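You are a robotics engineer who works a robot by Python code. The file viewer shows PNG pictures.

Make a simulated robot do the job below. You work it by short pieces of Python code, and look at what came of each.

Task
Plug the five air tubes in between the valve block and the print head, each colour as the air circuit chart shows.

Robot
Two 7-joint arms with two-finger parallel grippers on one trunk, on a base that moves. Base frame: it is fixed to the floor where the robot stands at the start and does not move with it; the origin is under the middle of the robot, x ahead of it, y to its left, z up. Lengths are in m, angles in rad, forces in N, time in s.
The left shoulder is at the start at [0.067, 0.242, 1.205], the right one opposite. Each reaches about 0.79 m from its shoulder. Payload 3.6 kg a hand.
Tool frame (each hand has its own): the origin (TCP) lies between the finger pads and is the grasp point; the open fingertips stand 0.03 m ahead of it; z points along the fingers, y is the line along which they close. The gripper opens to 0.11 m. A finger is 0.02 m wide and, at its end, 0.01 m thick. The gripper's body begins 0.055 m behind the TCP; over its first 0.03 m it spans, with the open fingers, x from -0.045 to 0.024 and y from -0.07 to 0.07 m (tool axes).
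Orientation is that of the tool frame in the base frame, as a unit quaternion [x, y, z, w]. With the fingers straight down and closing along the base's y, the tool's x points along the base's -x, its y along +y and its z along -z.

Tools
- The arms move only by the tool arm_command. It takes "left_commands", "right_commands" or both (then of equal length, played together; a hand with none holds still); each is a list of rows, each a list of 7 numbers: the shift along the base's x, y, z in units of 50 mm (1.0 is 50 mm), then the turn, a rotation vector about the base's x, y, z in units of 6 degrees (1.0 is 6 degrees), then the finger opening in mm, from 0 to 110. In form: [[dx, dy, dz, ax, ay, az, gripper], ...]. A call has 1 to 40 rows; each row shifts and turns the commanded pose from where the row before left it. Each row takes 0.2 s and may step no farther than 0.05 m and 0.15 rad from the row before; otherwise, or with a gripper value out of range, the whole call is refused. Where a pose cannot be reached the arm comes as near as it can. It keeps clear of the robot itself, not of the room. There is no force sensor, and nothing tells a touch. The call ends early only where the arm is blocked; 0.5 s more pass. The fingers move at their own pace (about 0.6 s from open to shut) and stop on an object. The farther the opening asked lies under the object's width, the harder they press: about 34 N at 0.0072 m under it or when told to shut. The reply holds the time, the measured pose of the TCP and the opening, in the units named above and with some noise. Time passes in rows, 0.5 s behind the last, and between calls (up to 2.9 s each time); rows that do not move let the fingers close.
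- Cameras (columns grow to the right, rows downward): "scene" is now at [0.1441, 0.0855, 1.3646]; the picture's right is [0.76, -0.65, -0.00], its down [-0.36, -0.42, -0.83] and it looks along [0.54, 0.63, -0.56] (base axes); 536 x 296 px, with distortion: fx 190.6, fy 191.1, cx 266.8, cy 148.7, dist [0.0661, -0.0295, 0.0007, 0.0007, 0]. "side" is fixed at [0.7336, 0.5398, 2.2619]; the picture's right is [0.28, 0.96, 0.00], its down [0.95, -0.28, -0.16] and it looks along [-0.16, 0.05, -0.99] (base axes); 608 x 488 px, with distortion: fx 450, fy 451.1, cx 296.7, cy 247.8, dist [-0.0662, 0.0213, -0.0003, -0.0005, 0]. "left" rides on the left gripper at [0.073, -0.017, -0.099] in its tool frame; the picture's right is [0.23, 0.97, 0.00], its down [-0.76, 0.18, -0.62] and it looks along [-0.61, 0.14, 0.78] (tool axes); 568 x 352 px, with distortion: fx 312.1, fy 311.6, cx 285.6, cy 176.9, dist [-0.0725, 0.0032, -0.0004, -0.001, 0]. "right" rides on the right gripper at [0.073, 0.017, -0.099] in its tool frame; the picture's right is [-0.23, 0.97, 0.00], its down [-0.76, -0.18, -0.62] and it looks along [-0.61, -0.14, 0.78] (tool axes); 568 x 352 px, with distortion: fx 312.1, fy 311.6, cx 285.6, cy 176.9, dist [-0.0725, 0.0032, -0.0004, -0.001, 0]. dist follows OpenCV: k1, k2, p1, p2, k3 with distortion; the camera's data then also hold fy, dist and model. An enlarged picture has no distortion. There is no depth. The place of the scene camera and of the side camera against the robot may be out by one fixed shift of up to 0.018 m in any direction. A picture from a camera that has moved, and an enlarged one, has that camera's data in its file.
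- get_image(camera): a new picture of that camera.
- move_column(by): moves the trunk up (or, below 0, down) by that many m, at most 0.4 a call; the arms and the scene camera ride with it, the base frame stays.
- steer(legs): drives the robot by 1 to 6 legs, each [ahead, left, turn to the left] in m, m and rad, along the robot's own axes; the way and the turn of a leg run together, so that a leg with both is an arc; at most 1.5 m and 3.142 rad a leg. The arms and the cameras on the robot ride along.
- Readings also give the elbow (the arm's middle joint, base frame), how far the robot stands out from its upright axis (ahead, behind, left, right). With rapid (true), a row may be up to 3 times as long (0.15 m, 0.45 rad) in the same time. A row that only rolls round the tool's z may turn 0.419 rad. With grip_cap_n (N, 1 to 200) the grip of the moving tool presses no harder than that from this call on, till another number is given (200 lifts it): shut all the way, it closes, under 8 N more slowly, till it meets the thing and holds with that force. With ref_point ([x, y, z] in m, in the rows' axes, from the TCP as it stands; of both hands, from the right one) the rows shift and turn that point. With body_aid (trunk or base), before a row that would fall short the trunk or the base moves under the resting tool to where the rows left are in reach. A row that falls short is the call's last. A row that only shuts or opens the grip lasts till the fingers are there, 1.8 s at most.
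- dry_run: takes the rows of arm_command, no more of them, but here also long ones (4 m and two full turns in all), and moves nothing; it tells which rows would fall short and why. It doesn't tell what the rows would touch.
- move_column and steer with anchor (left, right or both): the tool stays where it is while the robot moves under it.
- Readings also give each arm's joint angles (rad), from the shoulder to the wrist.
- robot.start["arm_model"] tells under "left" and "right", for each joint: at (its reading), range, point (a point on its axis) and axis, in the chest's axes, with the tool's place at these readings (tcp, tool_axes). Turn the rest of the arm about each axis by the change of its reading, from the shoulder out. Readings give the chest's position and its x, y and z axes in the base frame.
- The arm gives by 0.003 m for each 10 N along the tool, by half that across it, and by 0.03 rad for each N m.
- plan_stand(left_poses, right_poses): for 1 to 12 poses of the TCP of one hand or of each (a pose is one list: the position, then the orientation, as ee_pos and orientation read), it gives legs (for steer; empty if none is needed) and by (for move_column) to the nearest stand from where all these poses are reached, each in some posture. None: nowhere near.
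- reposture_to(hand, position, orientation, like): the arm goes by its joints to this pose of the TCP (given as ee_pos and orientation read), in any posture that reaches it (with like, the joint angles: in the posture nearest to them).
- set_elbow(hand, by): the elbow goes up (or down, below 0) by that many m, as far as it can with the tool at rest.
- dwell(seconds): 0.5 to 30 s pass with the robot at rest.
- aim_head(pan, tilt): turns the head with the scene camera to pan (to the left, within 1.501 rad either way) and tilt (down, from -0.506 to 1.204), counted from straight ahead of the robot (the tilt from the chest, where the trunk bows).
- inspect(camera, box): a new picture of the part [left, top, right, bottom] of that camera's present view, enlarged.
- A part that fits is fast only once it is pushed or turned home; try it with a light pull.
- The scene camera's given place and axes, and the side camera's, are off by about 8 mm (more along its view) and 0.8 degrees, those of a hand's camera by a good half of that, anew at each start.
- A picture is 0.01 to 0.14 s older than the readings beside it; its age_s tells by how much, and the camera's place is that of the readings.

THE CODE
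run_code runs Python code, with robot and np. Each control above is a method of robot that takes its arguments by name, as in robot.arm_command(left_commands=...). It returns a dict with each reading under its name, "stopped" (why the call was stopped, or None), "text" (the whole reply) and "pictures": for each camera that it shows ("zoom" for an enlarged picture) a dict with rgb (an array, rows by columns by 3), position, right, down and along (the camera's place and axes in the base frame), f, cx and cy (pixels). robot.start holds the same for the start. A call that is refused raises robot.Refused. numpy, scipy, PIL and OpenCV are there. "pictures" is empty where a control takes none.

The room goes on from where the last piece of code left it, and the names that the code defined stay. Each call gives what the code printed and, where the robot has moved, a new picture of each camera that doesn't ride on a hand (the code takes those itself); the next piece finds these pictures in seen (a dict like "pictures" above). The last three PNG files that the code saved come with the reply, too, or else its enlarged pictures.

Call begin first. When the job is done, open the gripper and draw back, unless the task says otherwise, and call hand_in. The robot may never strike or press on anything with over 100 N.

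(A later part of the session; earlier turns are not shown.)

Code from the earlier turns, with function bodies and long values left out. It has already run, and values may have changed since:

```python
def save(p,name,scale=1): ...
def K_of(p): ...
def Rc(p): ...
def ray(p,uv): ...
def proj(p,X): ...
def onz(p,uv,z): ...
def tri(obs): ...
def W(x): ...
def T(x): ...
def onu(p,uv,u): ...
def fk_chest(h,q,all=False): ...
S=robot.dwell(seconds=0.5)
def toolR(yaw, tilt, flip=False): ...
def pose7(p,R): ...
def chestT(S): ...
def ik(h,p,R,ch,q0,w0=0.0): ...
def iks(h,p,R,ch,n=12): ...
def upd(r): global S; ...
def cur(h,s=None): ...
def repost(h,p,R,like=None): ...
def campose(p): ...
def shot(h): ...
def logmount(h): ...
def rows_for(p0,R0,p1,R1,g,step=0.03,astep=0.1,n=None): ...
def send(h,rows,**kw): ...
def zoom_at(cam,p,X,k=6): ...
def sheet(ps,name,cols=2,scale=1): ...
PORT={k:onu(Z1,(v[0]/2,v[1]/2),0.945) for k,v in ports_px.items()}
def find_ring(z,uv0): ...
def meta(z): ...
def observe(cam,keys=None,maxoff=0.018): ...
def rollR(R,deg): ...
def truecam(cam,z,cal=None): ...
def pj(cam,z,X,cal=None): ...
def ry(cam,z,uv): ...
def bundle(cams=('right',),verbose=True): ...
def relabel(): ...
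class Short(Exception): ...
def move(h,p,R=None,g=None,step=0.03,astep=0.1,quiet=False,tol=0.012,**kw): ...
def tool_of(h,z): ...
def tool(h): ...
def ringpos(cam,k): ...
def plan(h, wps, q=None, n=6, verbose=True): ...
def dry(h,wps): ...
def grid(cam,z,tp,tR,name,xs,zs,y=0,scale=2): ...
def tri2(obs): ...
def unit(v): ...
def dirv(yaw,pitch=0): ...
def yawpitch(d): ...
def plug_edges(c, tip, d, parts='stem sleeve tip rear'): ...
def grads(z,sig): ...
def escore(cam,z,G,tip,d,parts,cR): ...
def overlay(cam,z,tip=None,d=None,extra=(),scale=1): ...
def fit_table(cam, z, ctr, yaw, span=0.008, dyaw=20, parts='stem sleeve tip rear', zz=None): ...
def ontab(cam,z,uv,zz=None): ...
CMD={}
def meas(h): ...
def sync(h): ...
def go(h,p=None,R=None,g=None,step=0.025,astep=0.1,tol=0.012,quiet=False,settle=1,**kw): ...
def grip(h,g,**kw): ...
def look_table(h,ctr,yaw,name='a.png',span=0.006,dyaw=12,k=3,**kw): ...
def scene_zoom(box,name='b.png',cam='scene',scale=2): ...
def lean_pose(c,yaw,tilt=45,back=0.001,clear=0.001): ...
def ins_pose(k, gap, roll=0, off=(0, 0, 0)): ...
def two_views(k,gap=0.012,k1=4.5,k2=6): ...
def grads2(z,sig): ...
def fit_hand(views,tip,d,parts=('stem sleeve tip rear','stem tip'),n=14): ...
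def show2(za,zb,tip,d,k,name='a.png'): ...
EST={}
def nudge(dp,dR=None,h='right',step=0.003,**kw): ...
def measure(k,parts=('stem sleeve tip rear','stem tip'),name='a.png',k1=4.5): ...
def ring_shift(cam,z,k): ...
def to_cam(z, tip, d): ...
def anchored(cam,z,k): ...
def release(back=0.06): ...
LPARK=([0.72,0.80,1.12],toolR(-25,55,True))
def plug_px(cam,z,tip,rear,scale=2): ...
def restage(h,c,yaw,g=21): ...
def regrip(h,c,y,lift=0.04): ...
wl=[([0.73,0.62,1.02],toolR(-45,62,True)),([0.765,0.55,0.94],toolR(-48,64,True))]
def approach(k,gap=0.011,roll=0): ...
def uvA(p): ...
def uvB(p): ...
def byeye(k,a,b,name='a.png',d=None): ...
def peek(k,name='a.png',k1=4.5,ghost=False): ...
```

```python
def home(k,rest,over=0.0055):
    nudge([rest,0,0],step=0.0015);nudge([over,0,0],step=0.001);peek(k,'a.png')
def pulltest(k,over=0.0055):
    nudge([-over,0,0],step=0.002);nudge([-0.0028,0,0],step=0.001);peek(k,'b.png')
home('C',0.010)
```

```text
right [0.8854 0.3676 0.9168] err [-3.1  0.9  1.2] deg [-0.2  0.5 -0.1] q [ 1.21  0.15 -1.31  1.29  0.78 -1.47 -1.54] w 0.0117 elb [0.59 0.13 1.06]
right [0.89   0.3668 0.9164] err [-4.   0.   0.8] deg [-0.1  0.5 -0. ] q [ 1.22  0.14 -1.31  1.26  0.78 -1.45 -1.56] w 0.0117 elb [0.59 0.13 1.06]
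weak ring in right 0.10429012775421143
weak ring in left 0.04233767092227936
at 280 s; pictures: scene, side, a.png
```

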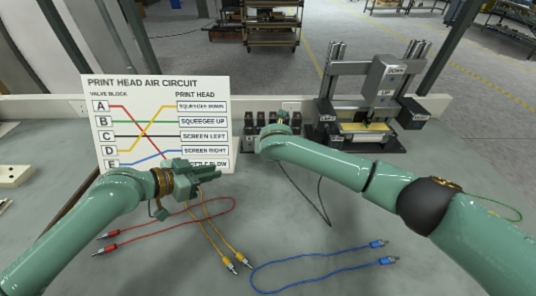

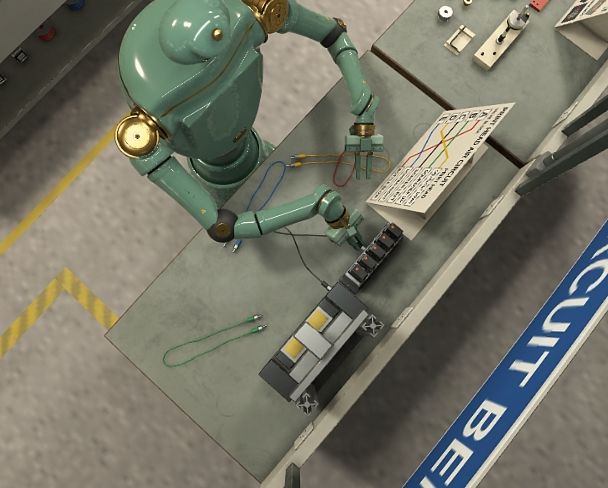

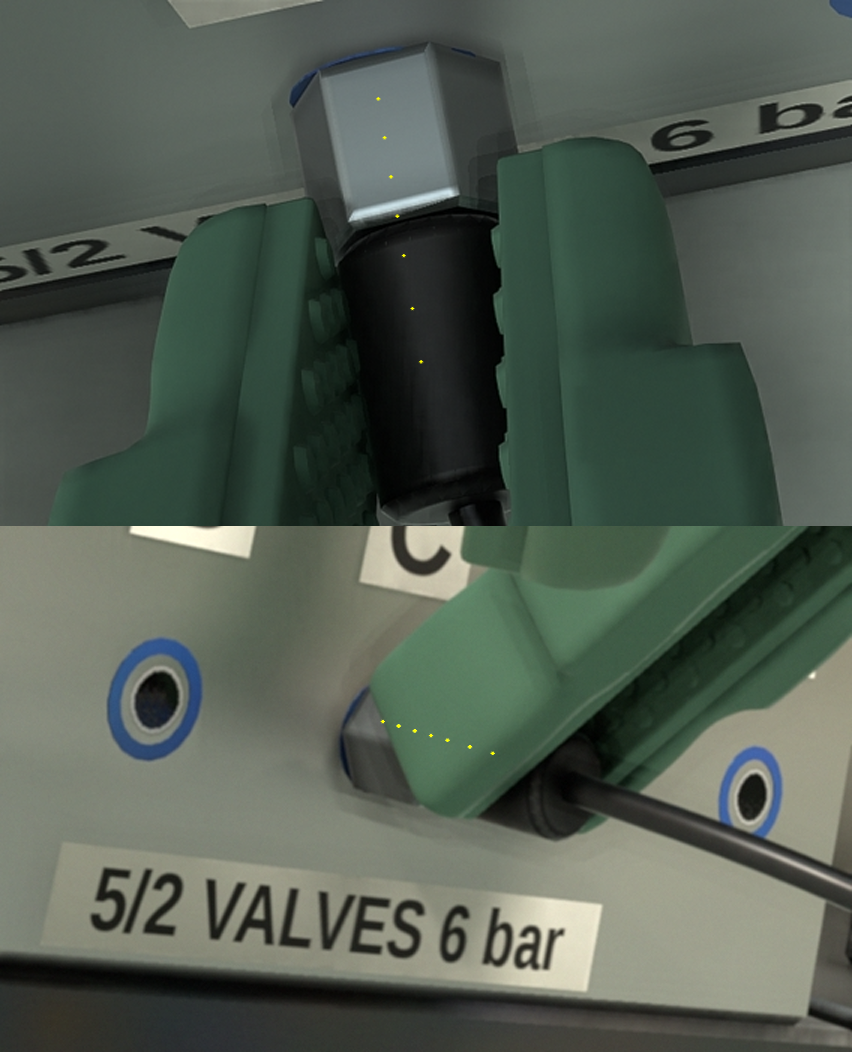

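```python
pulltest('C',0.0045)
release()
go('left',*wl[0]);go('left',*LPARK)
go('right',[0.74,0.15,1.08],toolR(0,40))
z=scene_zoom([70,120,420,296],'a.png')
```

```text
right [0.8898 0.3677 0.9168] err [0.3 0.9 1.2] deg [-0.1  0.1  0. ] q [ 1.22  0.15 -1.31  1.27  0.76 -1.45 -1.55] w 0.0117 elb [0.59 0.13 1.06]
right [0.8895 0.3675 0.916 ] err [2.8 0.7 0.4] deg [-0.1 -0.2 -0. ] q [ 1.21  0.15 -1.31  1.28  0.76 -1.46 -1.54] w 0.0117 elb [0.59 0.13 1.06]
weak ring in right 0.12509356439113617
weak ring in left 0.04009517654776573
right grip 0.0258
right [0.8481 0.3674 0.9794] err [1.3 0.6 1.4] deg [-0.1 -0.1 -0.1] q [ 1.23  0.21 -1.23  1.57  0.92 -1.79 -1.4 ] w 0.0258 elb [0.59 0.11 1.07]
left [0.7319 0.6212 1.0189] err [ 1.9  1.2 -1.1] deg [ 0.2  0.2 -0.4] q [ 0.35  1.03 -0.28  2.17  1.5  -0.9   0.08] w 0.0197 elb [0.38 0.89 1.04]
left [0.7241 0.8009 1.1199] err [ 4.1  0.9 -0.1] deg [-0.2  0.3 -0.3] q [-0.14  1.31  0.55  2.06  1.85 -1.14  0.23] w 0.0197 elb [0.32 0.94 1.13]
right [0.7388 0.1519 1.0824] err [-1.2  1.9  2.4] deg [ 0.1 -0.   0. ] q [ 1.25  0.96 -0.95  2.27  1.53 -1.99 -1.4 ] w 0.0258 elb [ 0.49 -0.09  1.13]
at 293 s; pictures: scene, side, b.png, a.png
```

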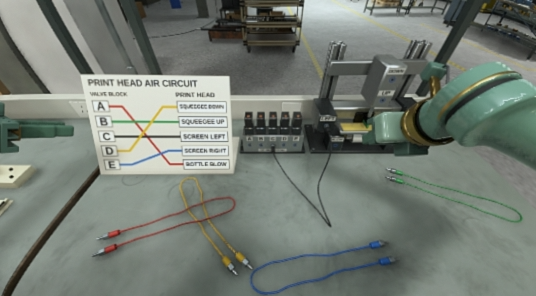

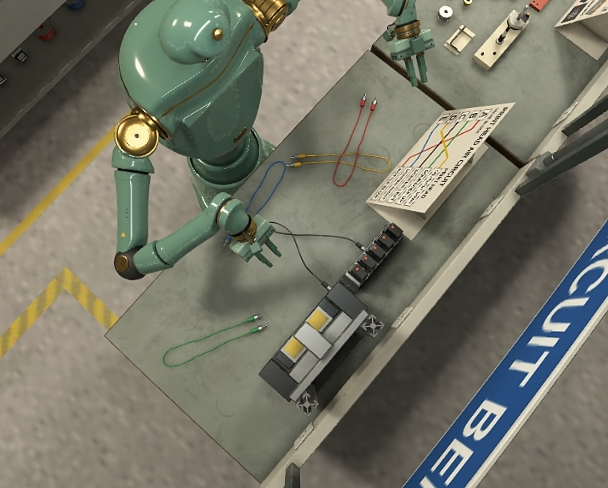

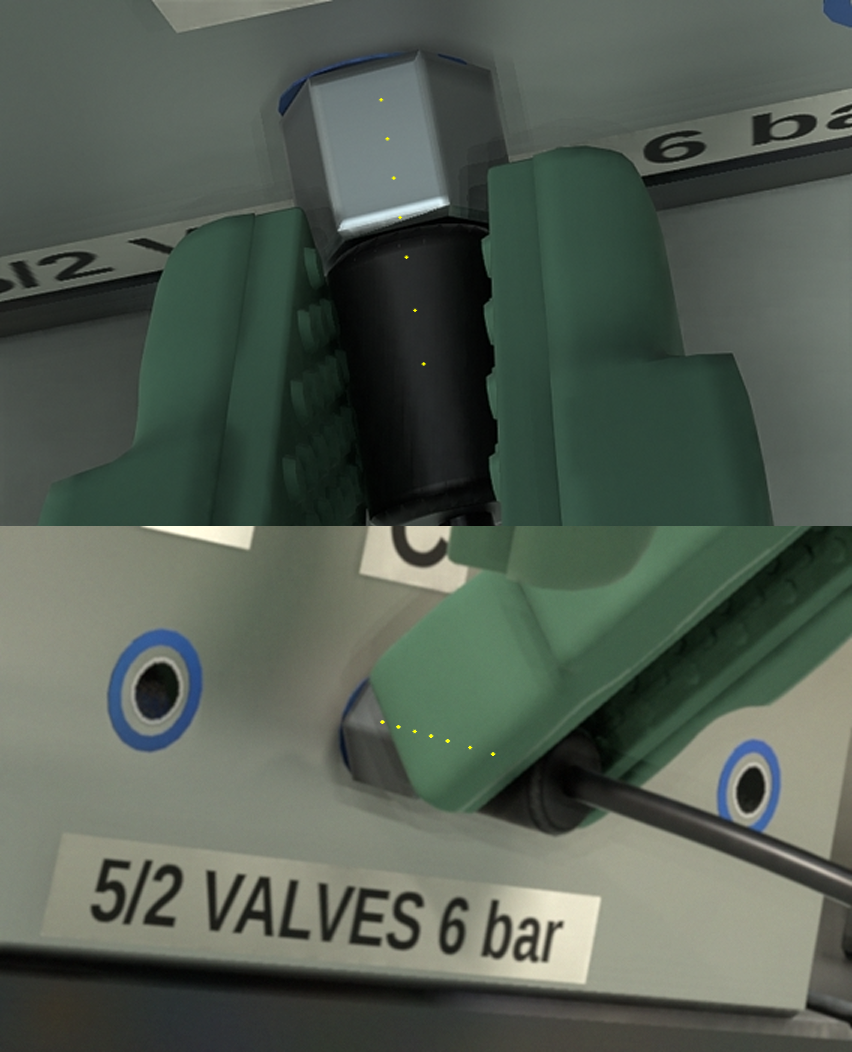

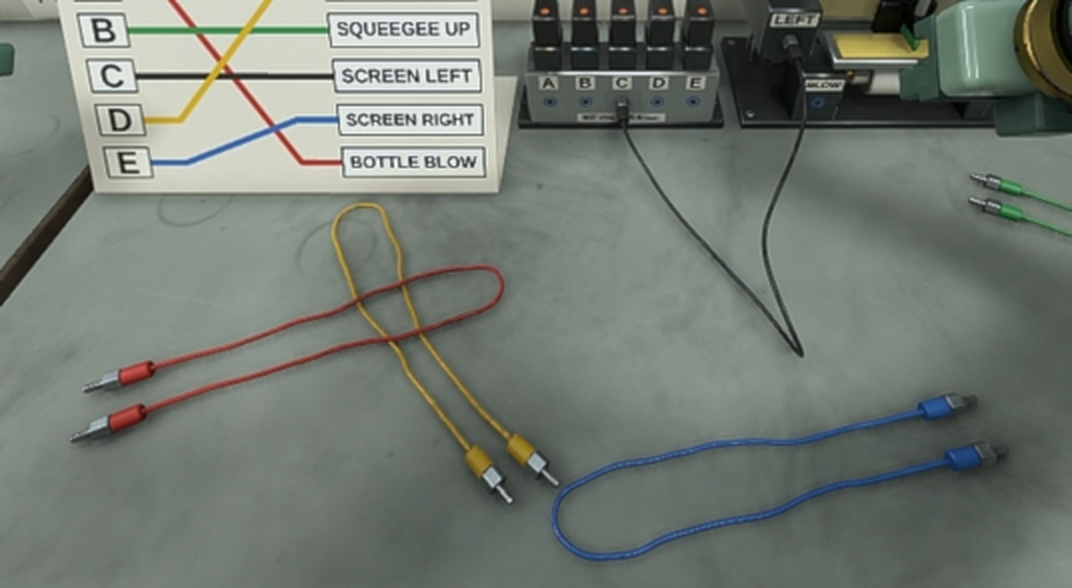

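```python
c,y=plug_px('scene',z,(83,389),(153,368));c2,y2=plug_px('scene',z,(70,439),(145,411))
sync('left')
wps=[([0.66,0.79,1.04],toolR(140,0)),([c[0],c[1],0.925],toolR(y,0)),([0.70,0.62,0.98],toolR(70,0)),([0.75,0.43,0.90],toolR(5,0))]
plan('left',wps);dry('left',wps)
go('left',*wps[0],g=30);go('left',*wps[1])
c,y=look_table('left',c,y,span=0.008)
```

```text
sleeve [0.6428 0.7696 0.8562] yaw 109.5 len 0.0494
sleeve [0.6083 0.7574 0.8562] yaw 113.6 len 0.0494
[0.66 0.79 1.04] q [-0.37  2.05  0.32  1.96  2.3  -1.44  0.25] margin 0.47 err 0.0 elb [0.41 0.91 1.32] wr [0.66 0.79 1.23]
[0.6428 0.7696 0.925 ] q [-0.72  2.06  0.34  2.03  1.94 -1.09 -0.21] margin 0.44 err 0.0 elb [0.45 0.9  1.29] wr [0.64 0.77 1.12]
[0.7  0.62 0.98] q [-0.9   2.45  0.75  1.94  2.17 -1.2  -0.59] margin 0.12 err 0.0 elb [0.54 0.82 1.31] wr [0.7  0.62 1.17]
[0.75 0.43 0.9 ] q [-1.15  2.56  1.05  1.59  2.05 -1.24 -1.43] margin 0.0 err 0.1915 elb [0.58 0.78 1.27] wr [0.77 0.58 1.17]
every row is in reach
left [0.657  0.7894 1.0388] err [-3.  -0.6 -1.2] deg [ 0.2  0.1 -0.2] q [-0.42  1.98  0.41  1.98  2.27 -1.53  0.31] w 0.0295 elb [0.41 0.91 1.3 ]
left [0.6382 0.7703 0.924 ] err [-4.6  0.7 -1. ] deg [ 0.1  0.1 -0.3] q [-0.8   1.96  0.49  2.04  1.9  -1.23 -0.16] w 0.0295 elb [0.43 0.92 1.26]
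plug [0.6434 0.77   0.8562] 108.6 score 0.319
at 297 s; pictures: scene, side, a.png
```

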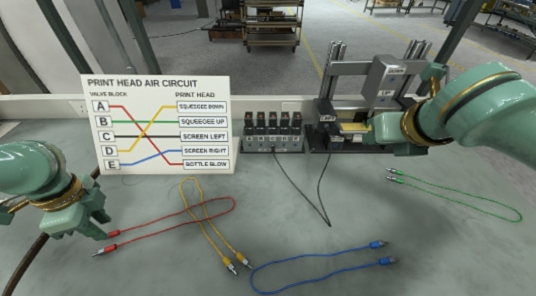

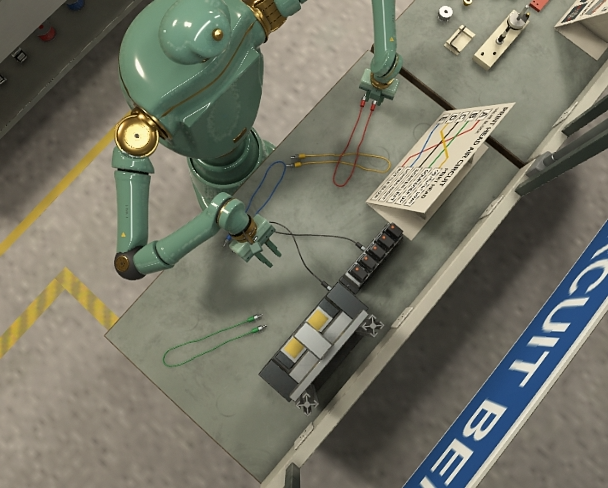

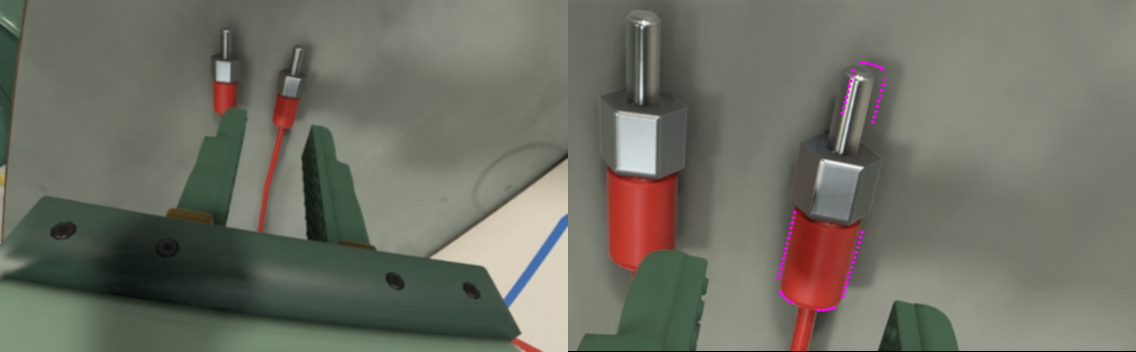

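```python
upd(robot.set_elbow(hand='left',by=-0.14));sync('left');print(np.round(S['left_joint angles'],2),T(S['left_elbow']))
plan('left',wps[1:]);dry('left',wps[1:])
c,y=look_table('left',c,y,span=0.004)
```

```text
[-1.09  1.84  0.87  2.04  1.89 -1.43 -0.09] [0.4196 0.9247 1.2173]
[0.6428 0.7696 0.925 ] q [-0.69  2.07  0.32  2.03  1.94 -1.08 -0.21] margin 0.29 err 0.0 elb [0.45 0.9  1.29] wr [0.64 0.77 1.11]
[0.7  0.62 0.98] q [-0.89  2.44  0.74  1.94  2.17 -1.2  -0.59] margin 0.12 err 0.0 elb [0.54 0.82 1.31] wr [0.7  0.62 1.17]
[0.75 0.43 0.9 ] q [-1.15  2.56  1.05  1.6   2.05 -1.24 -1.43] margin 0.0 err 0.1879 elb [0.58 0.78 1.27] wr [0.77 0.58 1.17]
left hand would fall short: row 3 (row 3: joint 1, 2 at its end (1 is at the shoulder); short by 0.142 m and 0.75 rad; another posture of the arm reaches the last pose; with body_aid the robot looks for a place from which the rows are in reach)
plug [0.6435 0.7707 0.8562] 108.8 score 0.318
at 299 s; pictures: scene, side, a.png
```

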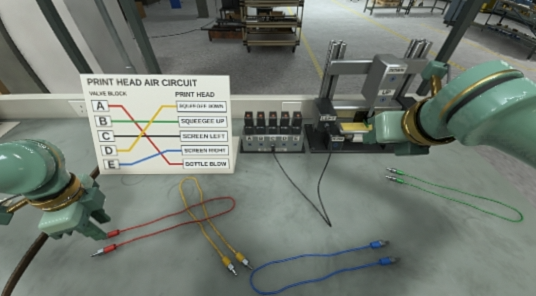

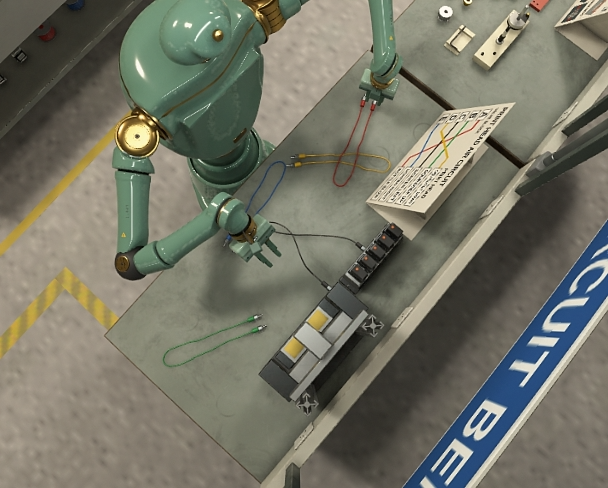

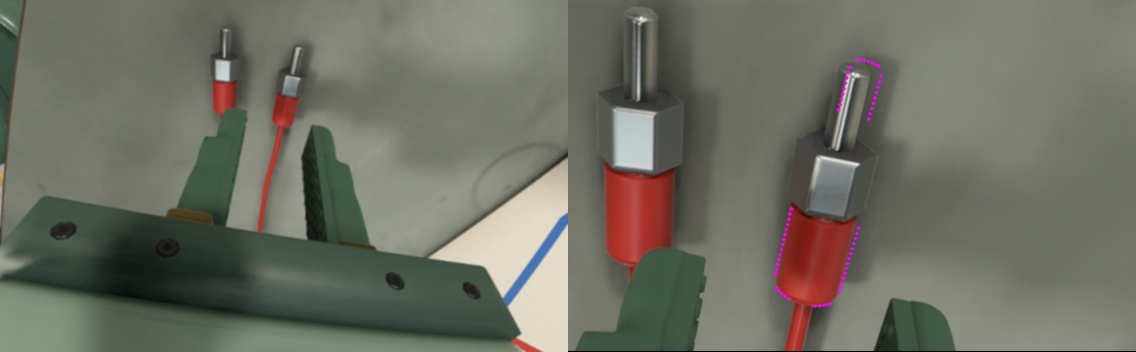

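```python
go('left',[0.64,0.78,1.06],toolR(110,0))
ch=chestT(S)
qn,e,m,el,wr=ik('left',[0.64,0.78,1.06],toolR(110,0),ch,[1.2,1.3,-1.4,2.0,2.1,-1.5,-0.1],0.0);print(qn,e,el)
def jpath(h,q1):
    q0=np.array(S[h+'_joint angles']);Cp,CR=chestT(S)
    for t in np.linspace(0,1,7):
        pos,R,ax,pt=fk_chest(h,q0+(q1-q0)*t,True);print((Cp+CR@pos).round(3),(Cp+CR@pt[3]).round(2),(CR@R)[:,2].round(2))
jpath('left',qn)
```

```text
left [0.6432 0.7783 1.062 ] err [ 3.2 -1.7  2. ] deg [-0.  -0.1 -0.2] q [-0.68  1.81  0.86  2.04  2.31 -1.84  0.01] w 0.0295 elb [0.39 0.93 1.26]
[ 1.5685  1.3839 -1.285   2.0464  2.3603 -2.1356  0.1847] 3.5556594670247774e-05 [0.3986 0.9335 1.205 ]
[0.642 0.779 1.061] [0.39 0.93 1.26] [ 0. -0. -1.]
[0.626 0.815 1.067] [0.36 0.94 1.26] [ 0.01  0.02 -1.  ]
[0.613 0.832 1.063] [0.34 0.94 1.24] [ 0.01 -0.01 -1.  ]
[0.608 0.83  1.054] [0.34 0.94 1.22] [ 0.   -0.05 -1.  ]
[0.614 0.816 1.047] [0.35 0.94 1.2 ] [-0.   -0.08 -1.  ]
[0.626 0.796 1.049] [0.37 0.94 1.19] [-0.01 -0.06 -1.  ]
[0.64 0.78 1.06] [0.4  0.93 1.2 ] [ 0. -0. -1.]
at 300 s; pictures: scene, side
```

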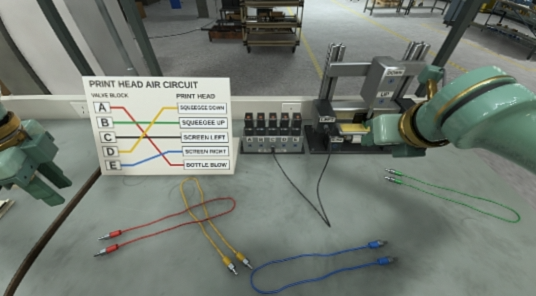

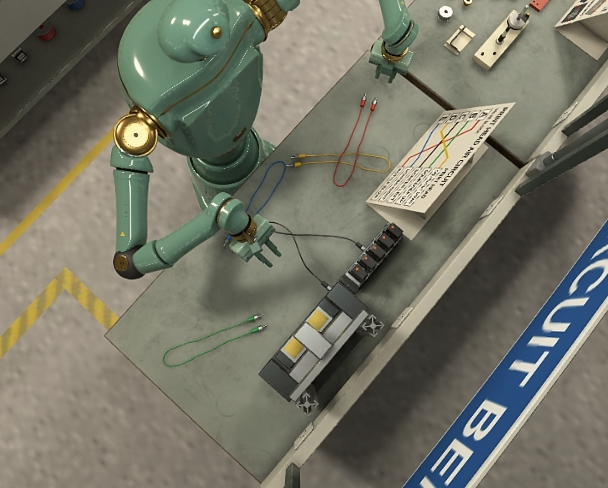

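```python
repost('left',[0.64,0.78,1.06],toolR(110,0),qn);sync('left')
go('left',[c[0],c[1],0.925],toolR(110,0))
plan('left',wps[2:]);dry('left',wps[2:])
c,y=look_table('left',c,110,span=0.004)
e=tool('left')[0]-CMD['left'][0];print(e)
```

```text
left [0.6415 0.7801 1.0602] [-1.18  1.74  1.48  2.06  2.4  -2.09  0.16]
left [0.6432 0.7726 0.9261] err [-0.3  1.9  1.1] deg [ 0.1 -0.2  0.3] q [-1.18  1.83  0.98  2.02  1.9  -1.47 -0.08] w 0.0295 elb [0.42 0.93 1.21]
[0.7  0.62 0.98] q [-0.9   2.45  0.75  1.93  2.17 -1.21 -0.59] margin 0.12 err 0.0 elb [0.54 0.82 1.31] wr [0.7  0.62 1.17]
[0.75 0.43 0.9 ] q [-1.15  2.56  1.05  1.59  2.06 -1.24 -1.43] margin 0.0 err 0.1914 elb [0.58 0.78 1.27] wr [0.77 0.58 1.17]
left hand would fall short: row 2 (row 2: joint 1, 2 at its end (1 is at the shoulder); short by 0.141 m and 0.75 rad; another posture of the arm reaches the last pose; with body_aid the robot looks for a place from which the rows are in reach)
plug [0.6434 0.7709 0.8562] 108.8 score 0.324
[-0.0003  0.0023  0.0013]
at 307 s; pictures: scene, side, a.png
```

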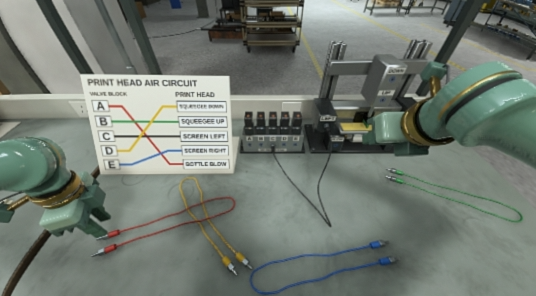

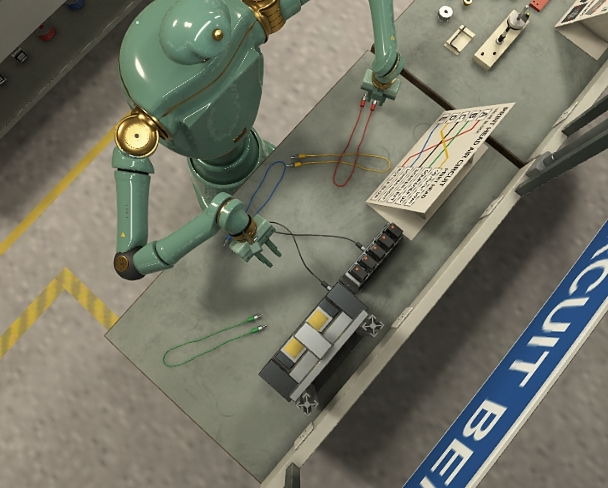

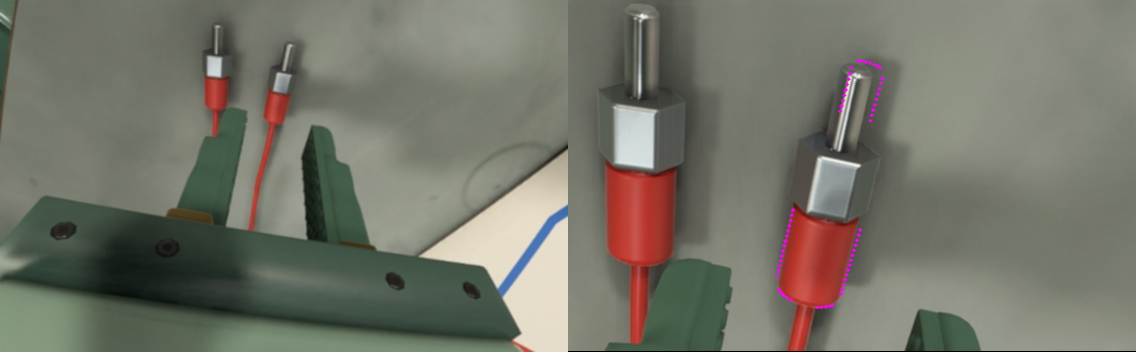

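```python
go('left',[0.65,0.74,1.08],toolR(100,0))
ch=chestT(S);tg=([0.70,0.52,1.08],toolR(70,0))
qn,e,m,el,wr=ik('left',*tg,ch,[1.4,0.9,-1.4,2.0,2.1,-1.9,-0.1],0.1);print(qn,e,el);jpath('left',qn)
r=repost('left',*tg,qn);print(r['text']);sync('left')
```

```text
left [0.6507 0.7386 1.0805] err [ 0.7 -1.4  0.5] deg [-0.1 -0.3  0.4] q [-0.64  1.94  0.84  2.06  2.37 -1.78 -0.08] w 0.0295 elb [0.42 0.92 1.29]
[ 1.8884  0.6049 -1.6059  1.8459  2.376  -1.9503 -0.0379] 4.652146653059338e-07 [0.581  0.7837 1.2571]
[0.65  0.738 1.081] [0.42 0.91 1.29] [ 0.01 -0.   -1.  ]
[0.63  0.801 1.072] [0.36 0.94 1.25] [ 0.04 -0.11 -0.99]
[0.627 0.796 1.04 ] [0.34 0.94 1.19] [ 0.05 -0.29 -0.95]
[0.651 0.731 1.017] [0.39 0.93 1.13] [ 0.01 -0.46 -0.89]
[0.678 0.637 1.025] [0.46 0.89 1.12] [-0.08 -0.49 -0.87]
[0.69  0.556 1.051] [0.54 0.84 1.16] [-0.12 -0.33 -0.94]
[0.7  0.52 1.08] [0.58 0.78 1.26] [ 0.  0. -1.]
left [0.6999 0.5213 1.08  ] [ 1.87  0.6  -1.6   1.84  2.37 -1.95 -0.04]
time_s: 313.3
left_ee_pos: [0.3074, 0.8168, 1.08]
left_orientation: [0.624, 0.782, -0.001, -0.001]
left_grip_width: 0.0295
left_joint angles: [1.873, 0.604, -1.602, 1.843, 2.367, -1.951, -0.037]
left_elbow: [0.0619, 0.9741, 1.2578]
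right_ee_pos: [0.5405, 0.528, 1.0815]
right_orientation: [0.901, 0.266, 0.328, -0.097]
right_grip_width: 0.0258
right_joint angles: [1.236, 0.956, -0.969, 2.264, 1.496, -1.958, -1.414]
right_elbow: [0.4656, 0.189, 1.1391]
trunk travel left (down, up): [-0.322, 0.441]
robot x, y, heading: [-0.0085, 0.4633, 0.562]
stands out: [0.523, 0.313, 0.455, 0.555]
chest position: [0.0326, 0.486, 1.2126]
chest axes: [[0.8379, 0.5312, -0.1259], [-0.5354, 0.8446, 0.0], [0.1063, 0.0674, 0.992]]
head pan, tilt: [0.002, 0.75]
at 314 s; pictures: scene, side
```

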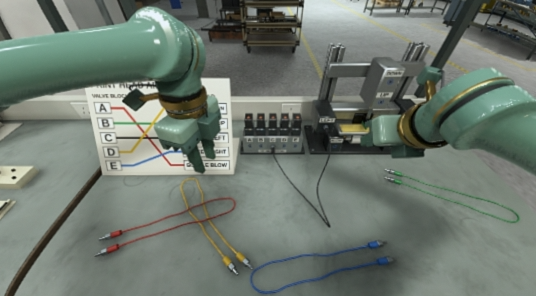

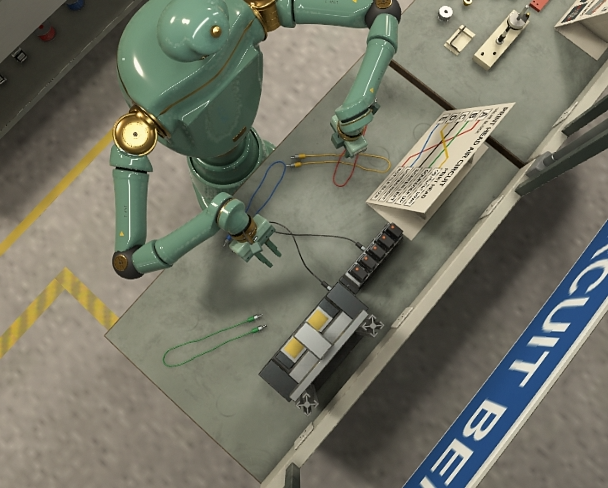

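```python
go('left',[0.65,0.72,0.99],toolR(105,0));go('left',[c[0],c[1],0.925],toolR(110,0))
plan('left',wps[2:]);dry('left',wps[2:])
c,y=look_table('left',c,110,span=0.004)
e=tool('left')[0]-CMD['left'][0];print(e)
```

```text
left [0.6509 0.716  0.9907] err [ 0.9 -4.   0.7] deg [ 0.2  0.  -0.1] q [ 1.74  1.24 -1.69  2.11  2.11 -1.81  0.13] w 0.0295 elb [0.45 0.92 1.2 ]
left [0.6404 0.7676 0.9271] err [-3.  -3.4  2.1] deg [ 0.   0.2 -0.1] q [ 1.58  1.35 -1.71  2.04  1.9  -1.61 -0.03] w 0.0295 elb [0.41 0.93 1.18]
[0.7  0.62 0.98] q [ 1.55  0.89 -1.48  1.94  2.09 -1.92 -0.25] margin 0.47 err 0.0 elb [0.53 0.86 1.17] wr [0.7  0.62 1.17]
[0.75 0.43 0.9 ] q [ 1.37  0.26 -1.45  1.42  1.85 -1.89 -1.3 ] margin 0.62 err 0.0 elb [0.61 0.68 1.1 ] wr [0.75 0.43 1.09]
every row is in reach
plug [0.6431 0.7686 0.8562] 108.8 score 0.327
[-0.003  -0.0038  0.0023]
at 317 s; pictures: scene, side, a.png
```

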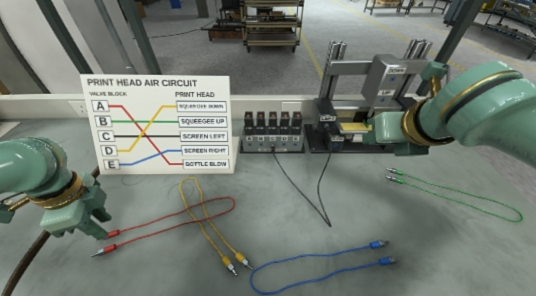

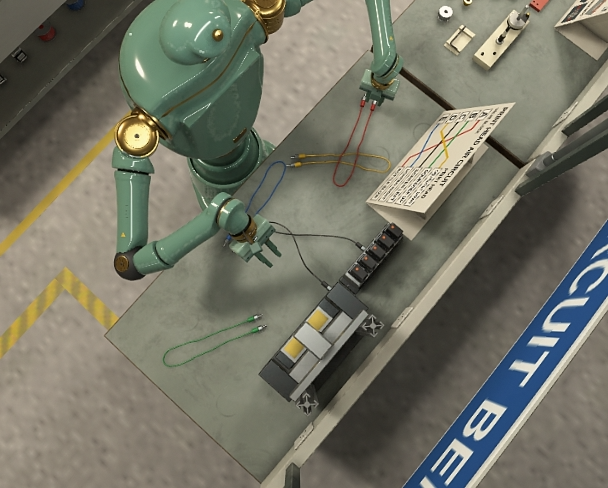

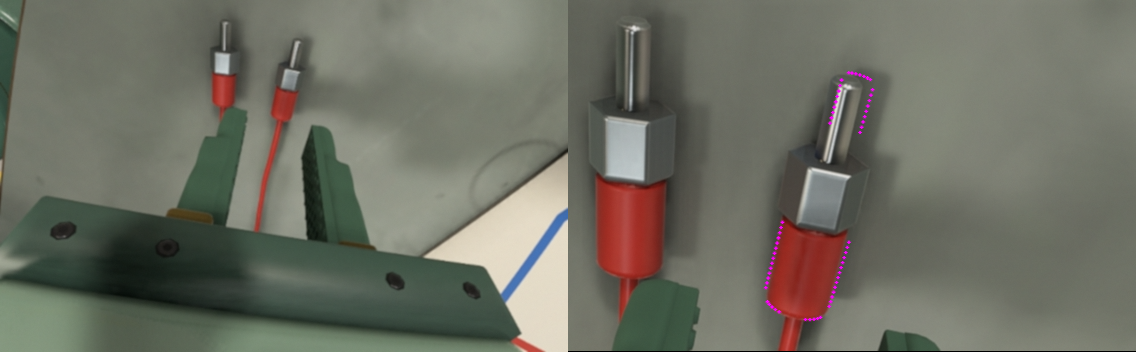

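```python
sync('left')
go('left',[c[0]+0.0003,c[1]-0.001,0.8805],toolR(110,0),g=28,step=0.012);p1=shot('left')
grip('left',0)
go('left',[c[0]+0.005,c[1]-0.01,0.96],step=0.012);p2=shot('left')
go('left',[0.72,0.64,1.04],toolR(70,0),step=0.012);s1=shot('scene')
go('left',[0.77,0.44,1.0],toolR(15,0),step=0.012)
sheet([p1,p2,s1,shot('left')],'a.png');scene_zoom([70,120,420,296]);
```

```text
left [0.644  0.7675 0.8794] err [ 0.7 -0.1 -1.1] deg [ 0.1  0.  -0.1] q [ 1.47  1.3  -1.74  1.96  1.78 -1.47 -0.08] w 0.0279 elb [0.42 0.92 1.17]
STOPPED: stopped in row 1 (left hand): the arm was blocked; the commanded pose is now the measured one
left grip 0.0197
left [0.6501 0.7599 0.9594] err [ 2.   1.3 -0.6] deg [-0.   0.2 -0.1] q [ 1.62  1.33 -1.66  2.04  2.01 -1.73  0.03] w 0.012 elb [0.42 0.93 1.19]
left [0.7211 0.6386 1.038 ] err [ 1.1 -1.4 -2. ] deg [-0.1  0.  -0.2] q [ 1.77  0.9  -1.58  1.85  2.26 -1.96 -0.33] w 0.012 elb [0.53 0.86 1.22]
left [0.771  0.4406 0.9996] err [ 1.   0.6 -0.4] deg [ 0.1 -0.  -0.1] q [ 1.59  0.27 -1.45  1.4   2.12 -2.02 -1.09] w 0.012 elb [0.62 0.69 1.17]
at 329 s; pictures: scene, side, a.png, b.png
```

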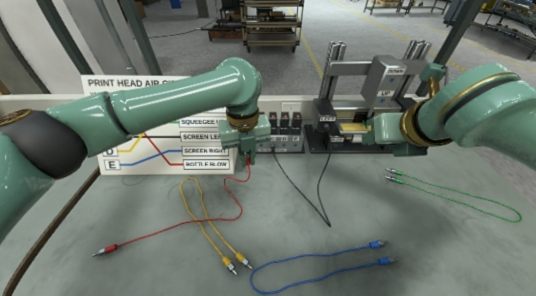

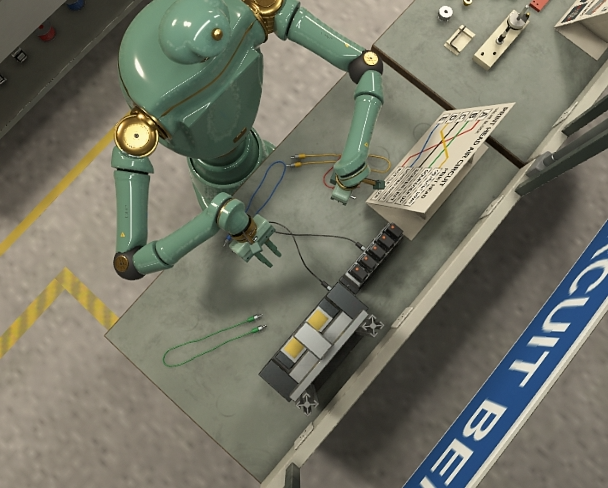

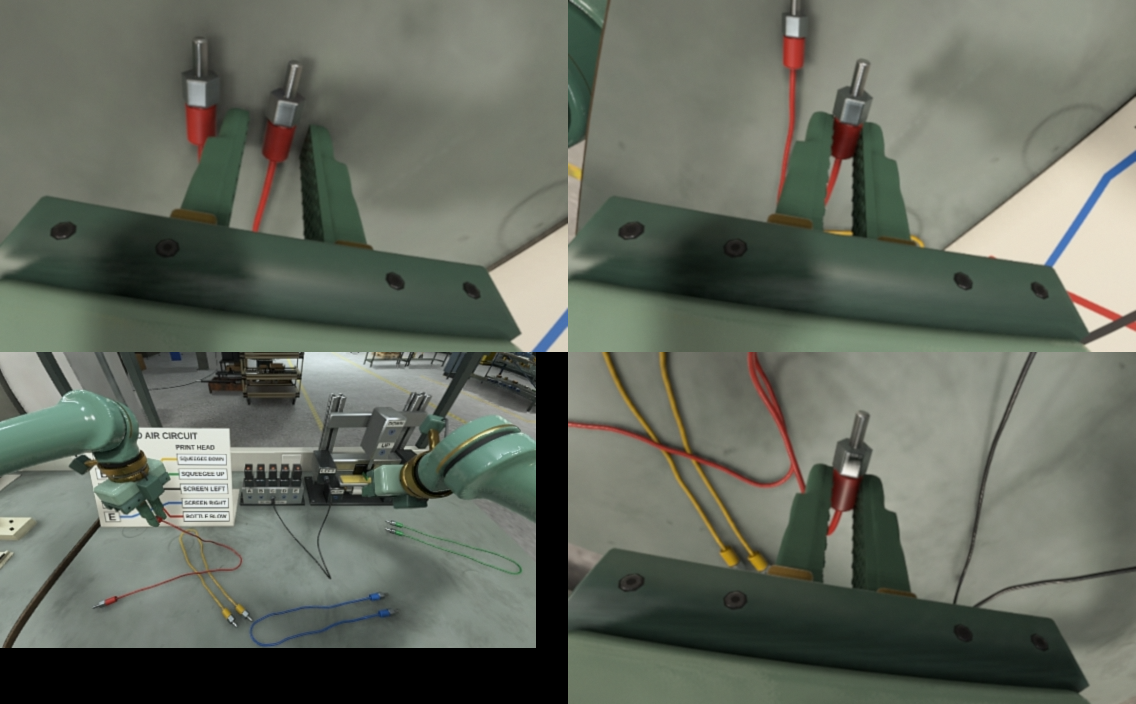

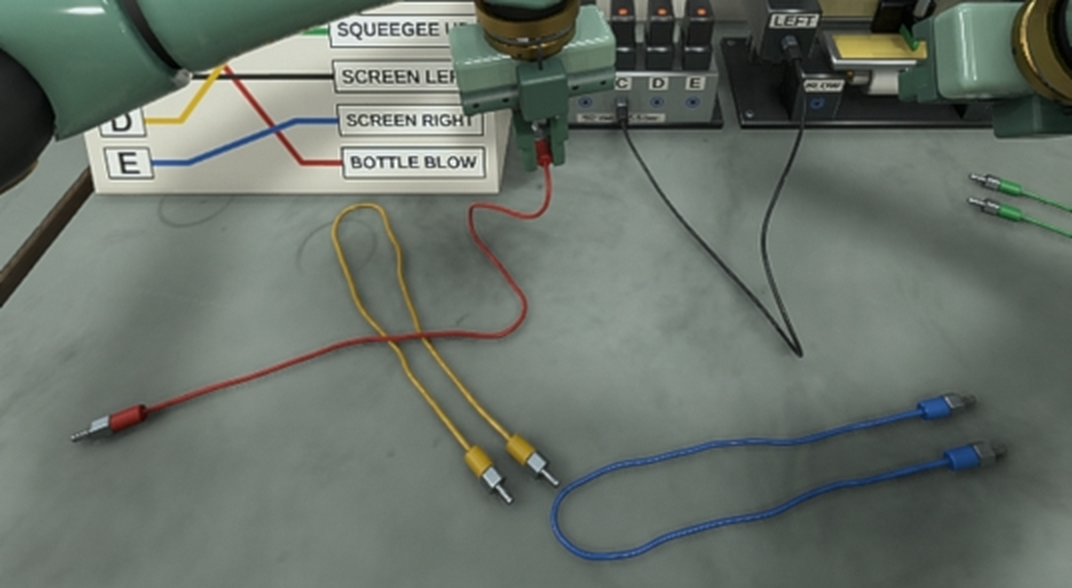

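```python
ZT=0.8495;ZG=0.8818
for yw in(0,-30,-55):plan('right',[lean_pose([0.75,0.38],yw)])
sync('left')
go('left',[0.75,0.38,0.94],toolR(5,0),step=0.012)
go('left',[0.75,0.38,ZG-0.001],toolR(5,0),step=0.008)
grip('left',30);p1=shot('left')
go('left',[0.75,0.38,0.96],step=0.012);p2=shot('left')
go('left',[0.70,0.66,1.06],toolR(60,0))
sheet([p1,p2],'a.png');z=scene_zoom([70,120,420,296]);
```

```text
[0.7349 0.38   0.8788] q [ 1.03  0.26 -1.47  1.81  0.74 -1.88 -1.07] margin 0.25 err 0.0 elb [0.55 0.09 1.01] wr [0.6  0.38 1.01]
[0.7369 0.3876 0.8788] q [ 1.24  0.02 -1.68  1.52  1.26 -2.3  -0.27] margin 0.26 err 0.0 elb [0.59 0.17 1.06] wr [0.62 0.45 1.01]
[0.7413 0.3924 0.8788] q [ 1.4  -0.2  -1.86  1.15  1.71 -2.33  0.11] margin 0.2 err 0.0 elb [0.59 0.24 1.11] wr [0.66 0.5  1.01]
left [0.751  0.381  0.9398] err [ 1.   1.  -0.2] deg [ 0.1 -0.4 -0.5] q [ 1.46  0.12 -1.46  1.32  1.94 -1.94 -1.24] w 0.012 elb [0.62 0.64 1.13]
left [0.7509 0.3791 0.8816] err [ 0.9 -0.9  0.8] deg [ 0.  -0.3 -0.4] q [ 1.34  0.09 -1.47  1.24  1.78 -1.83 -1.33] w 0.012 elb [0.61 0.63 1.1 ]
left grip 0.0302
left [0.7507 0.3816 0.9602] err [0.7 1.6 0.2] deg [ 0.1 -0.3 -0.5] q [ 1.49  0.12 -1.45  1.34  1.99 -1.97 -1.21] w 0.0302 elb [0.62 0.64 1.14]
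left [0.7027 0.6606 1.0599] err [ 2.7  0.6 -0.1] deg [-0.   0.  -0.3] q [ 1.8   0.98 -1.54  1.91  2.34 -2.03 -0.48] w 0.0302 elb [0.51 0.88 1.22]
at 340 s; pictures: scene, side, a.png, b.png
```

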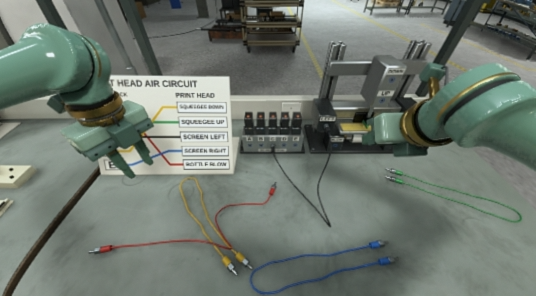

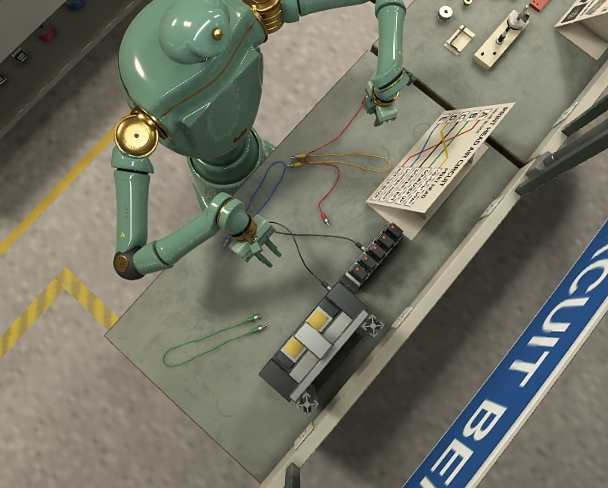

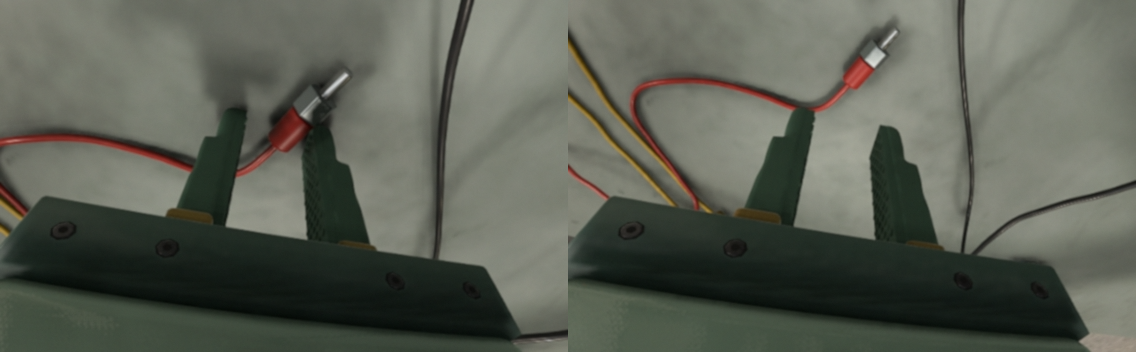

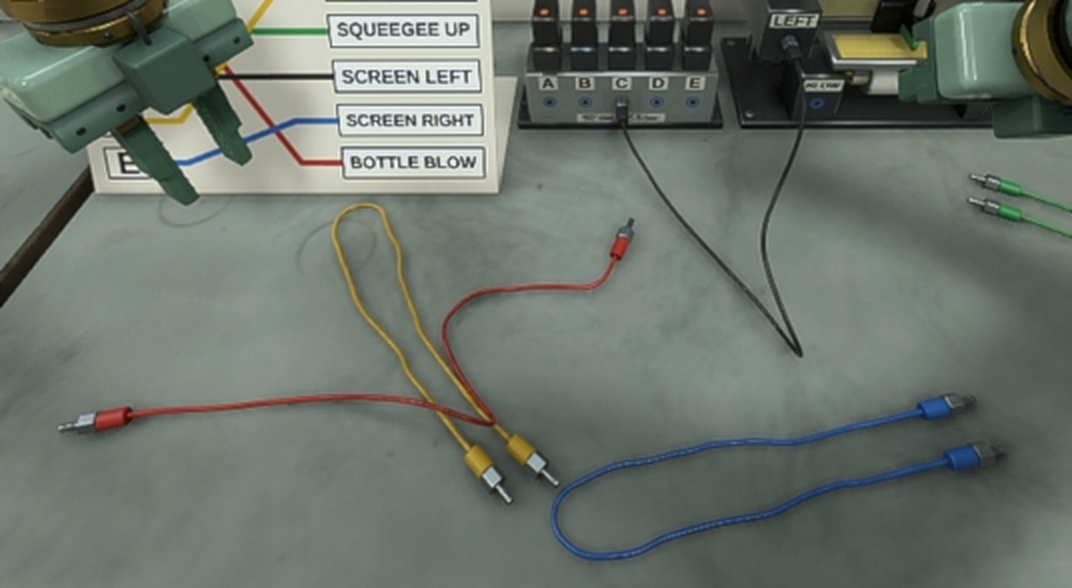

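```python
c,y=plug_px('scene',z,(631,220),(616,258))
sync('right')
p,R=lean_pose(c,y)
go('right',p+[0,-0.03,0.13],R,g=32);go('right',p+[0,0,0.025],R,step=0.015)
c,y=look_table('right',c,y)
```

```text
sleeve [0.7579 0.3746 0.8562] yaw -20.0 len 0.0471
right [0.7438 0.3503 1.0081] err [ 0.1  0.5 -0.7] deg [ 0.1 -0.  -0.1] q [ 1.44  0.22 -1.5   1.9   1.57 -2.51 -0.33] w 0.0315 elb [0.61 0.11 1.12]
right [0.7437 0.3778 0.9054] err [ 0.  -2.   1.6] deg [0.  0.1 0.1] q [ 1.26  0.12 -1.63  1.69  1.18 -2.23 -0.48] w 0.0315 elb [0.6  0.14 1.07]
plug [0.7601 0.3738 0.8562] -18.7 score 0.301
at 345 s; pictures: scene, side, a.png
```

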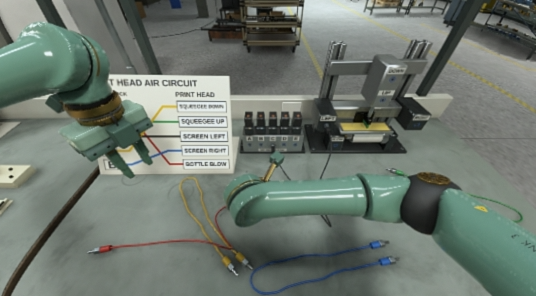

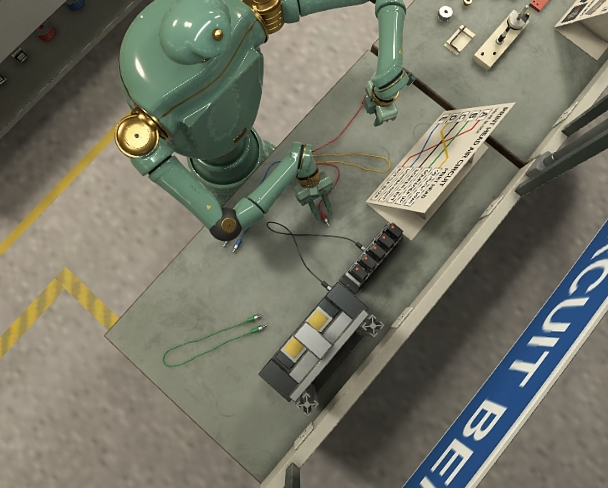

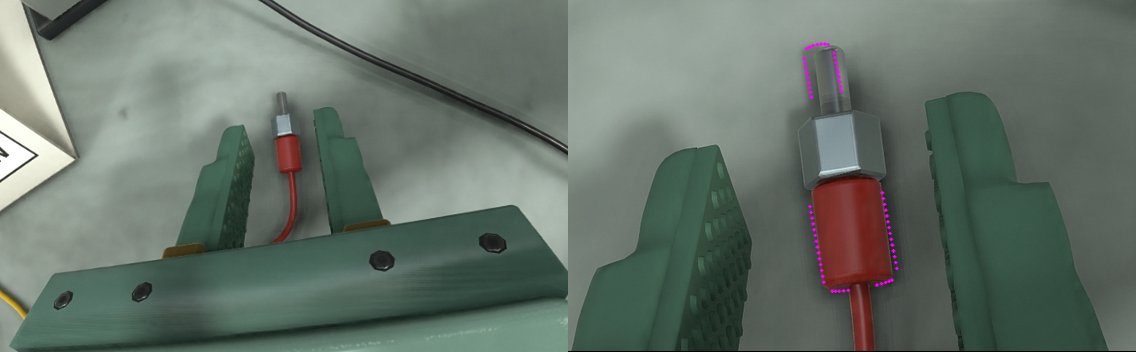

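```python
regrip('right',c,-22,lift=0.05)
wps=[([0.72,0.33,1.02],toolR(-10,45)),([0.71,0.14,1.03],toolR(0,45)),(ins_pose('BLOW',0.10,25)[0]+[0,-0.02,0.03],ins_pose('BLOW',0.1,25)[1]),ins_pose('BLOW',0.04,25),ins_pose('BLOW',-0.018,25)]
plan('right',wps);dry('right',wps)
for p,R in wps[:2]:go('right',p,R,step=0.012)
save(shot('right'),'a.png');z=scene_zoom([70,120,420,296]);
```

```text
right [0.7466 0.3794 0.8787] err [ 0.5 -2.   1. ] deg [-0.1  0.   0.2] q [ 1.23  0.1  -1.66  1.6   1.11 -2.16 -0.48] w 0.0315 elb [0.59 0.15 1.06]
right grip 0.0121
right [0.7472 0.3819 0.9273] err [ 1.   0.6 -0.4] deg [-0.   0.   0.3] q [ 1.28  0.11 -1.57  1.68  1.26 -2.33 -0.44] w 0.0121 elb [0.59 0.14 1.07]
[0.72 0.33 1.02] q [ 1.69  0.35 -1.73  2.1   1.49 -2.14 -0.48] margin 0.41 err 0.0 elb [0.61 0.07 1.19] wr [0.59 0.35 1.15]
[0.71 0.14 1.03] q [ 1.43  1.15 -1.42  2.41  1.15 -1.62 -1.32] margin 0.1 err 0.0 elb [ 0.46 -0.12  1.16] wr [0.58 0.14 1.16]
[0.7726 0.1192 0.9434] q [ 1.01  1.17 -1.22  2.03  0.87 -0.78 -1.63] margin 0.15 err 0.0 elb [ 0.43 -0.13  1.12] wr [0.64 0.06 1.07]
[0.8326 0.1392 0.9134] q [ 1.04  0.96 -1.23  1.76  0.9  -0.74 -1.75] margin 0.52 err 0.0 elb [ 0.47 -0.09  1.09] wr [0.7  0.08 1.04]
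[0.8906 0.1392 0.9134] q [ 1.16  0.82 -1.29  1.49  1.07 -0.67 -1.96] margin 0.8 err 0.0 elb [ 0.51 -0.06  1.09] wr [0.76 0.08 1.04]
every row is in reach
right [0.721  0.3305 1.02  ] err [1.  0.5 0. ] deg [-0.1  0.  -0.3] q [ 1.42  0.35 -1.46  2.1   1.49 -2.44 -0.5 ] w 0.0121 elb [0.6  0.07 1.12]
right [0.7106 0.1408 1.0301] err [0.6 0.8 0.1] deg [-0.1  0.2 -0.3] q [ 1.27  1.12 -1.25  2.41  1.17 -1.7  -1.35] w 0.0121 elb [ 0.46 -0.12  1.14]
at 356 s; pictures: scene, side, a.png, b.png
```

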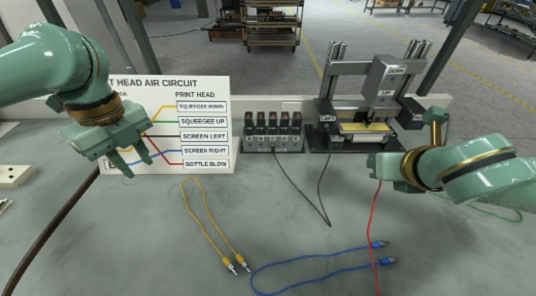

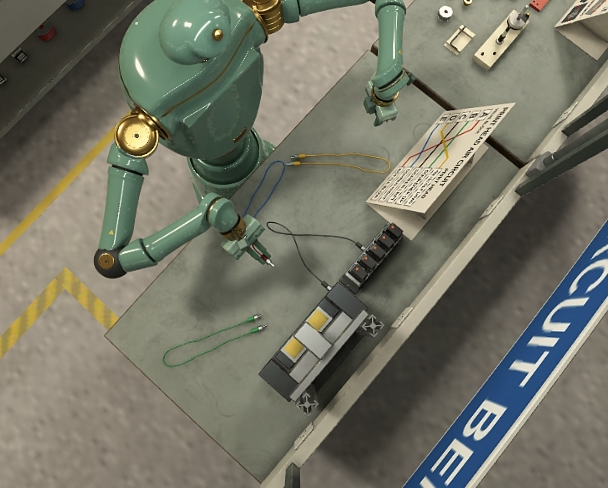

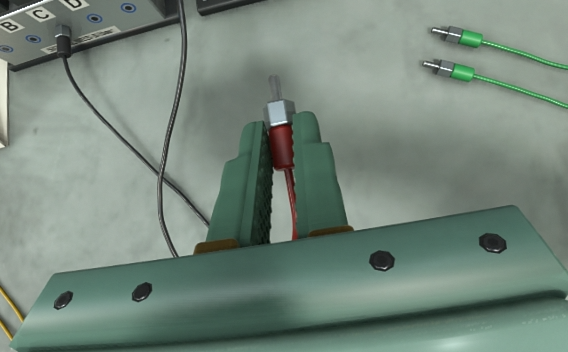

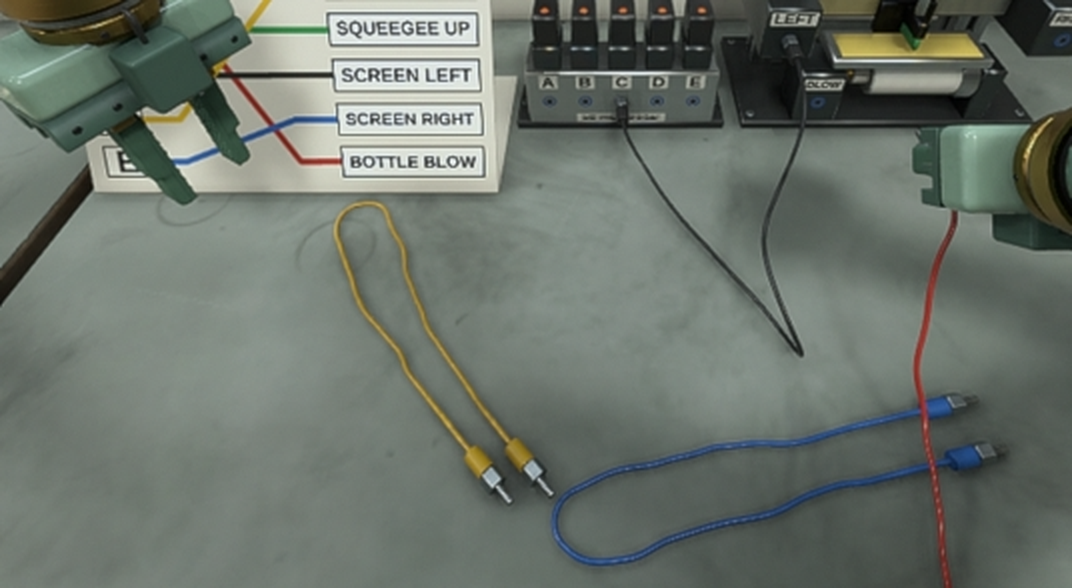

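```python
upd(robot.aim_head(pan=-0.4,tilt=1.2));save(shot('scene'),'a.png',2)
scene_zoom([170,170,300,290],'b.png','side',1.5);
```

```text
at 361 s; pictures: scene, side, a.png, b.png
```

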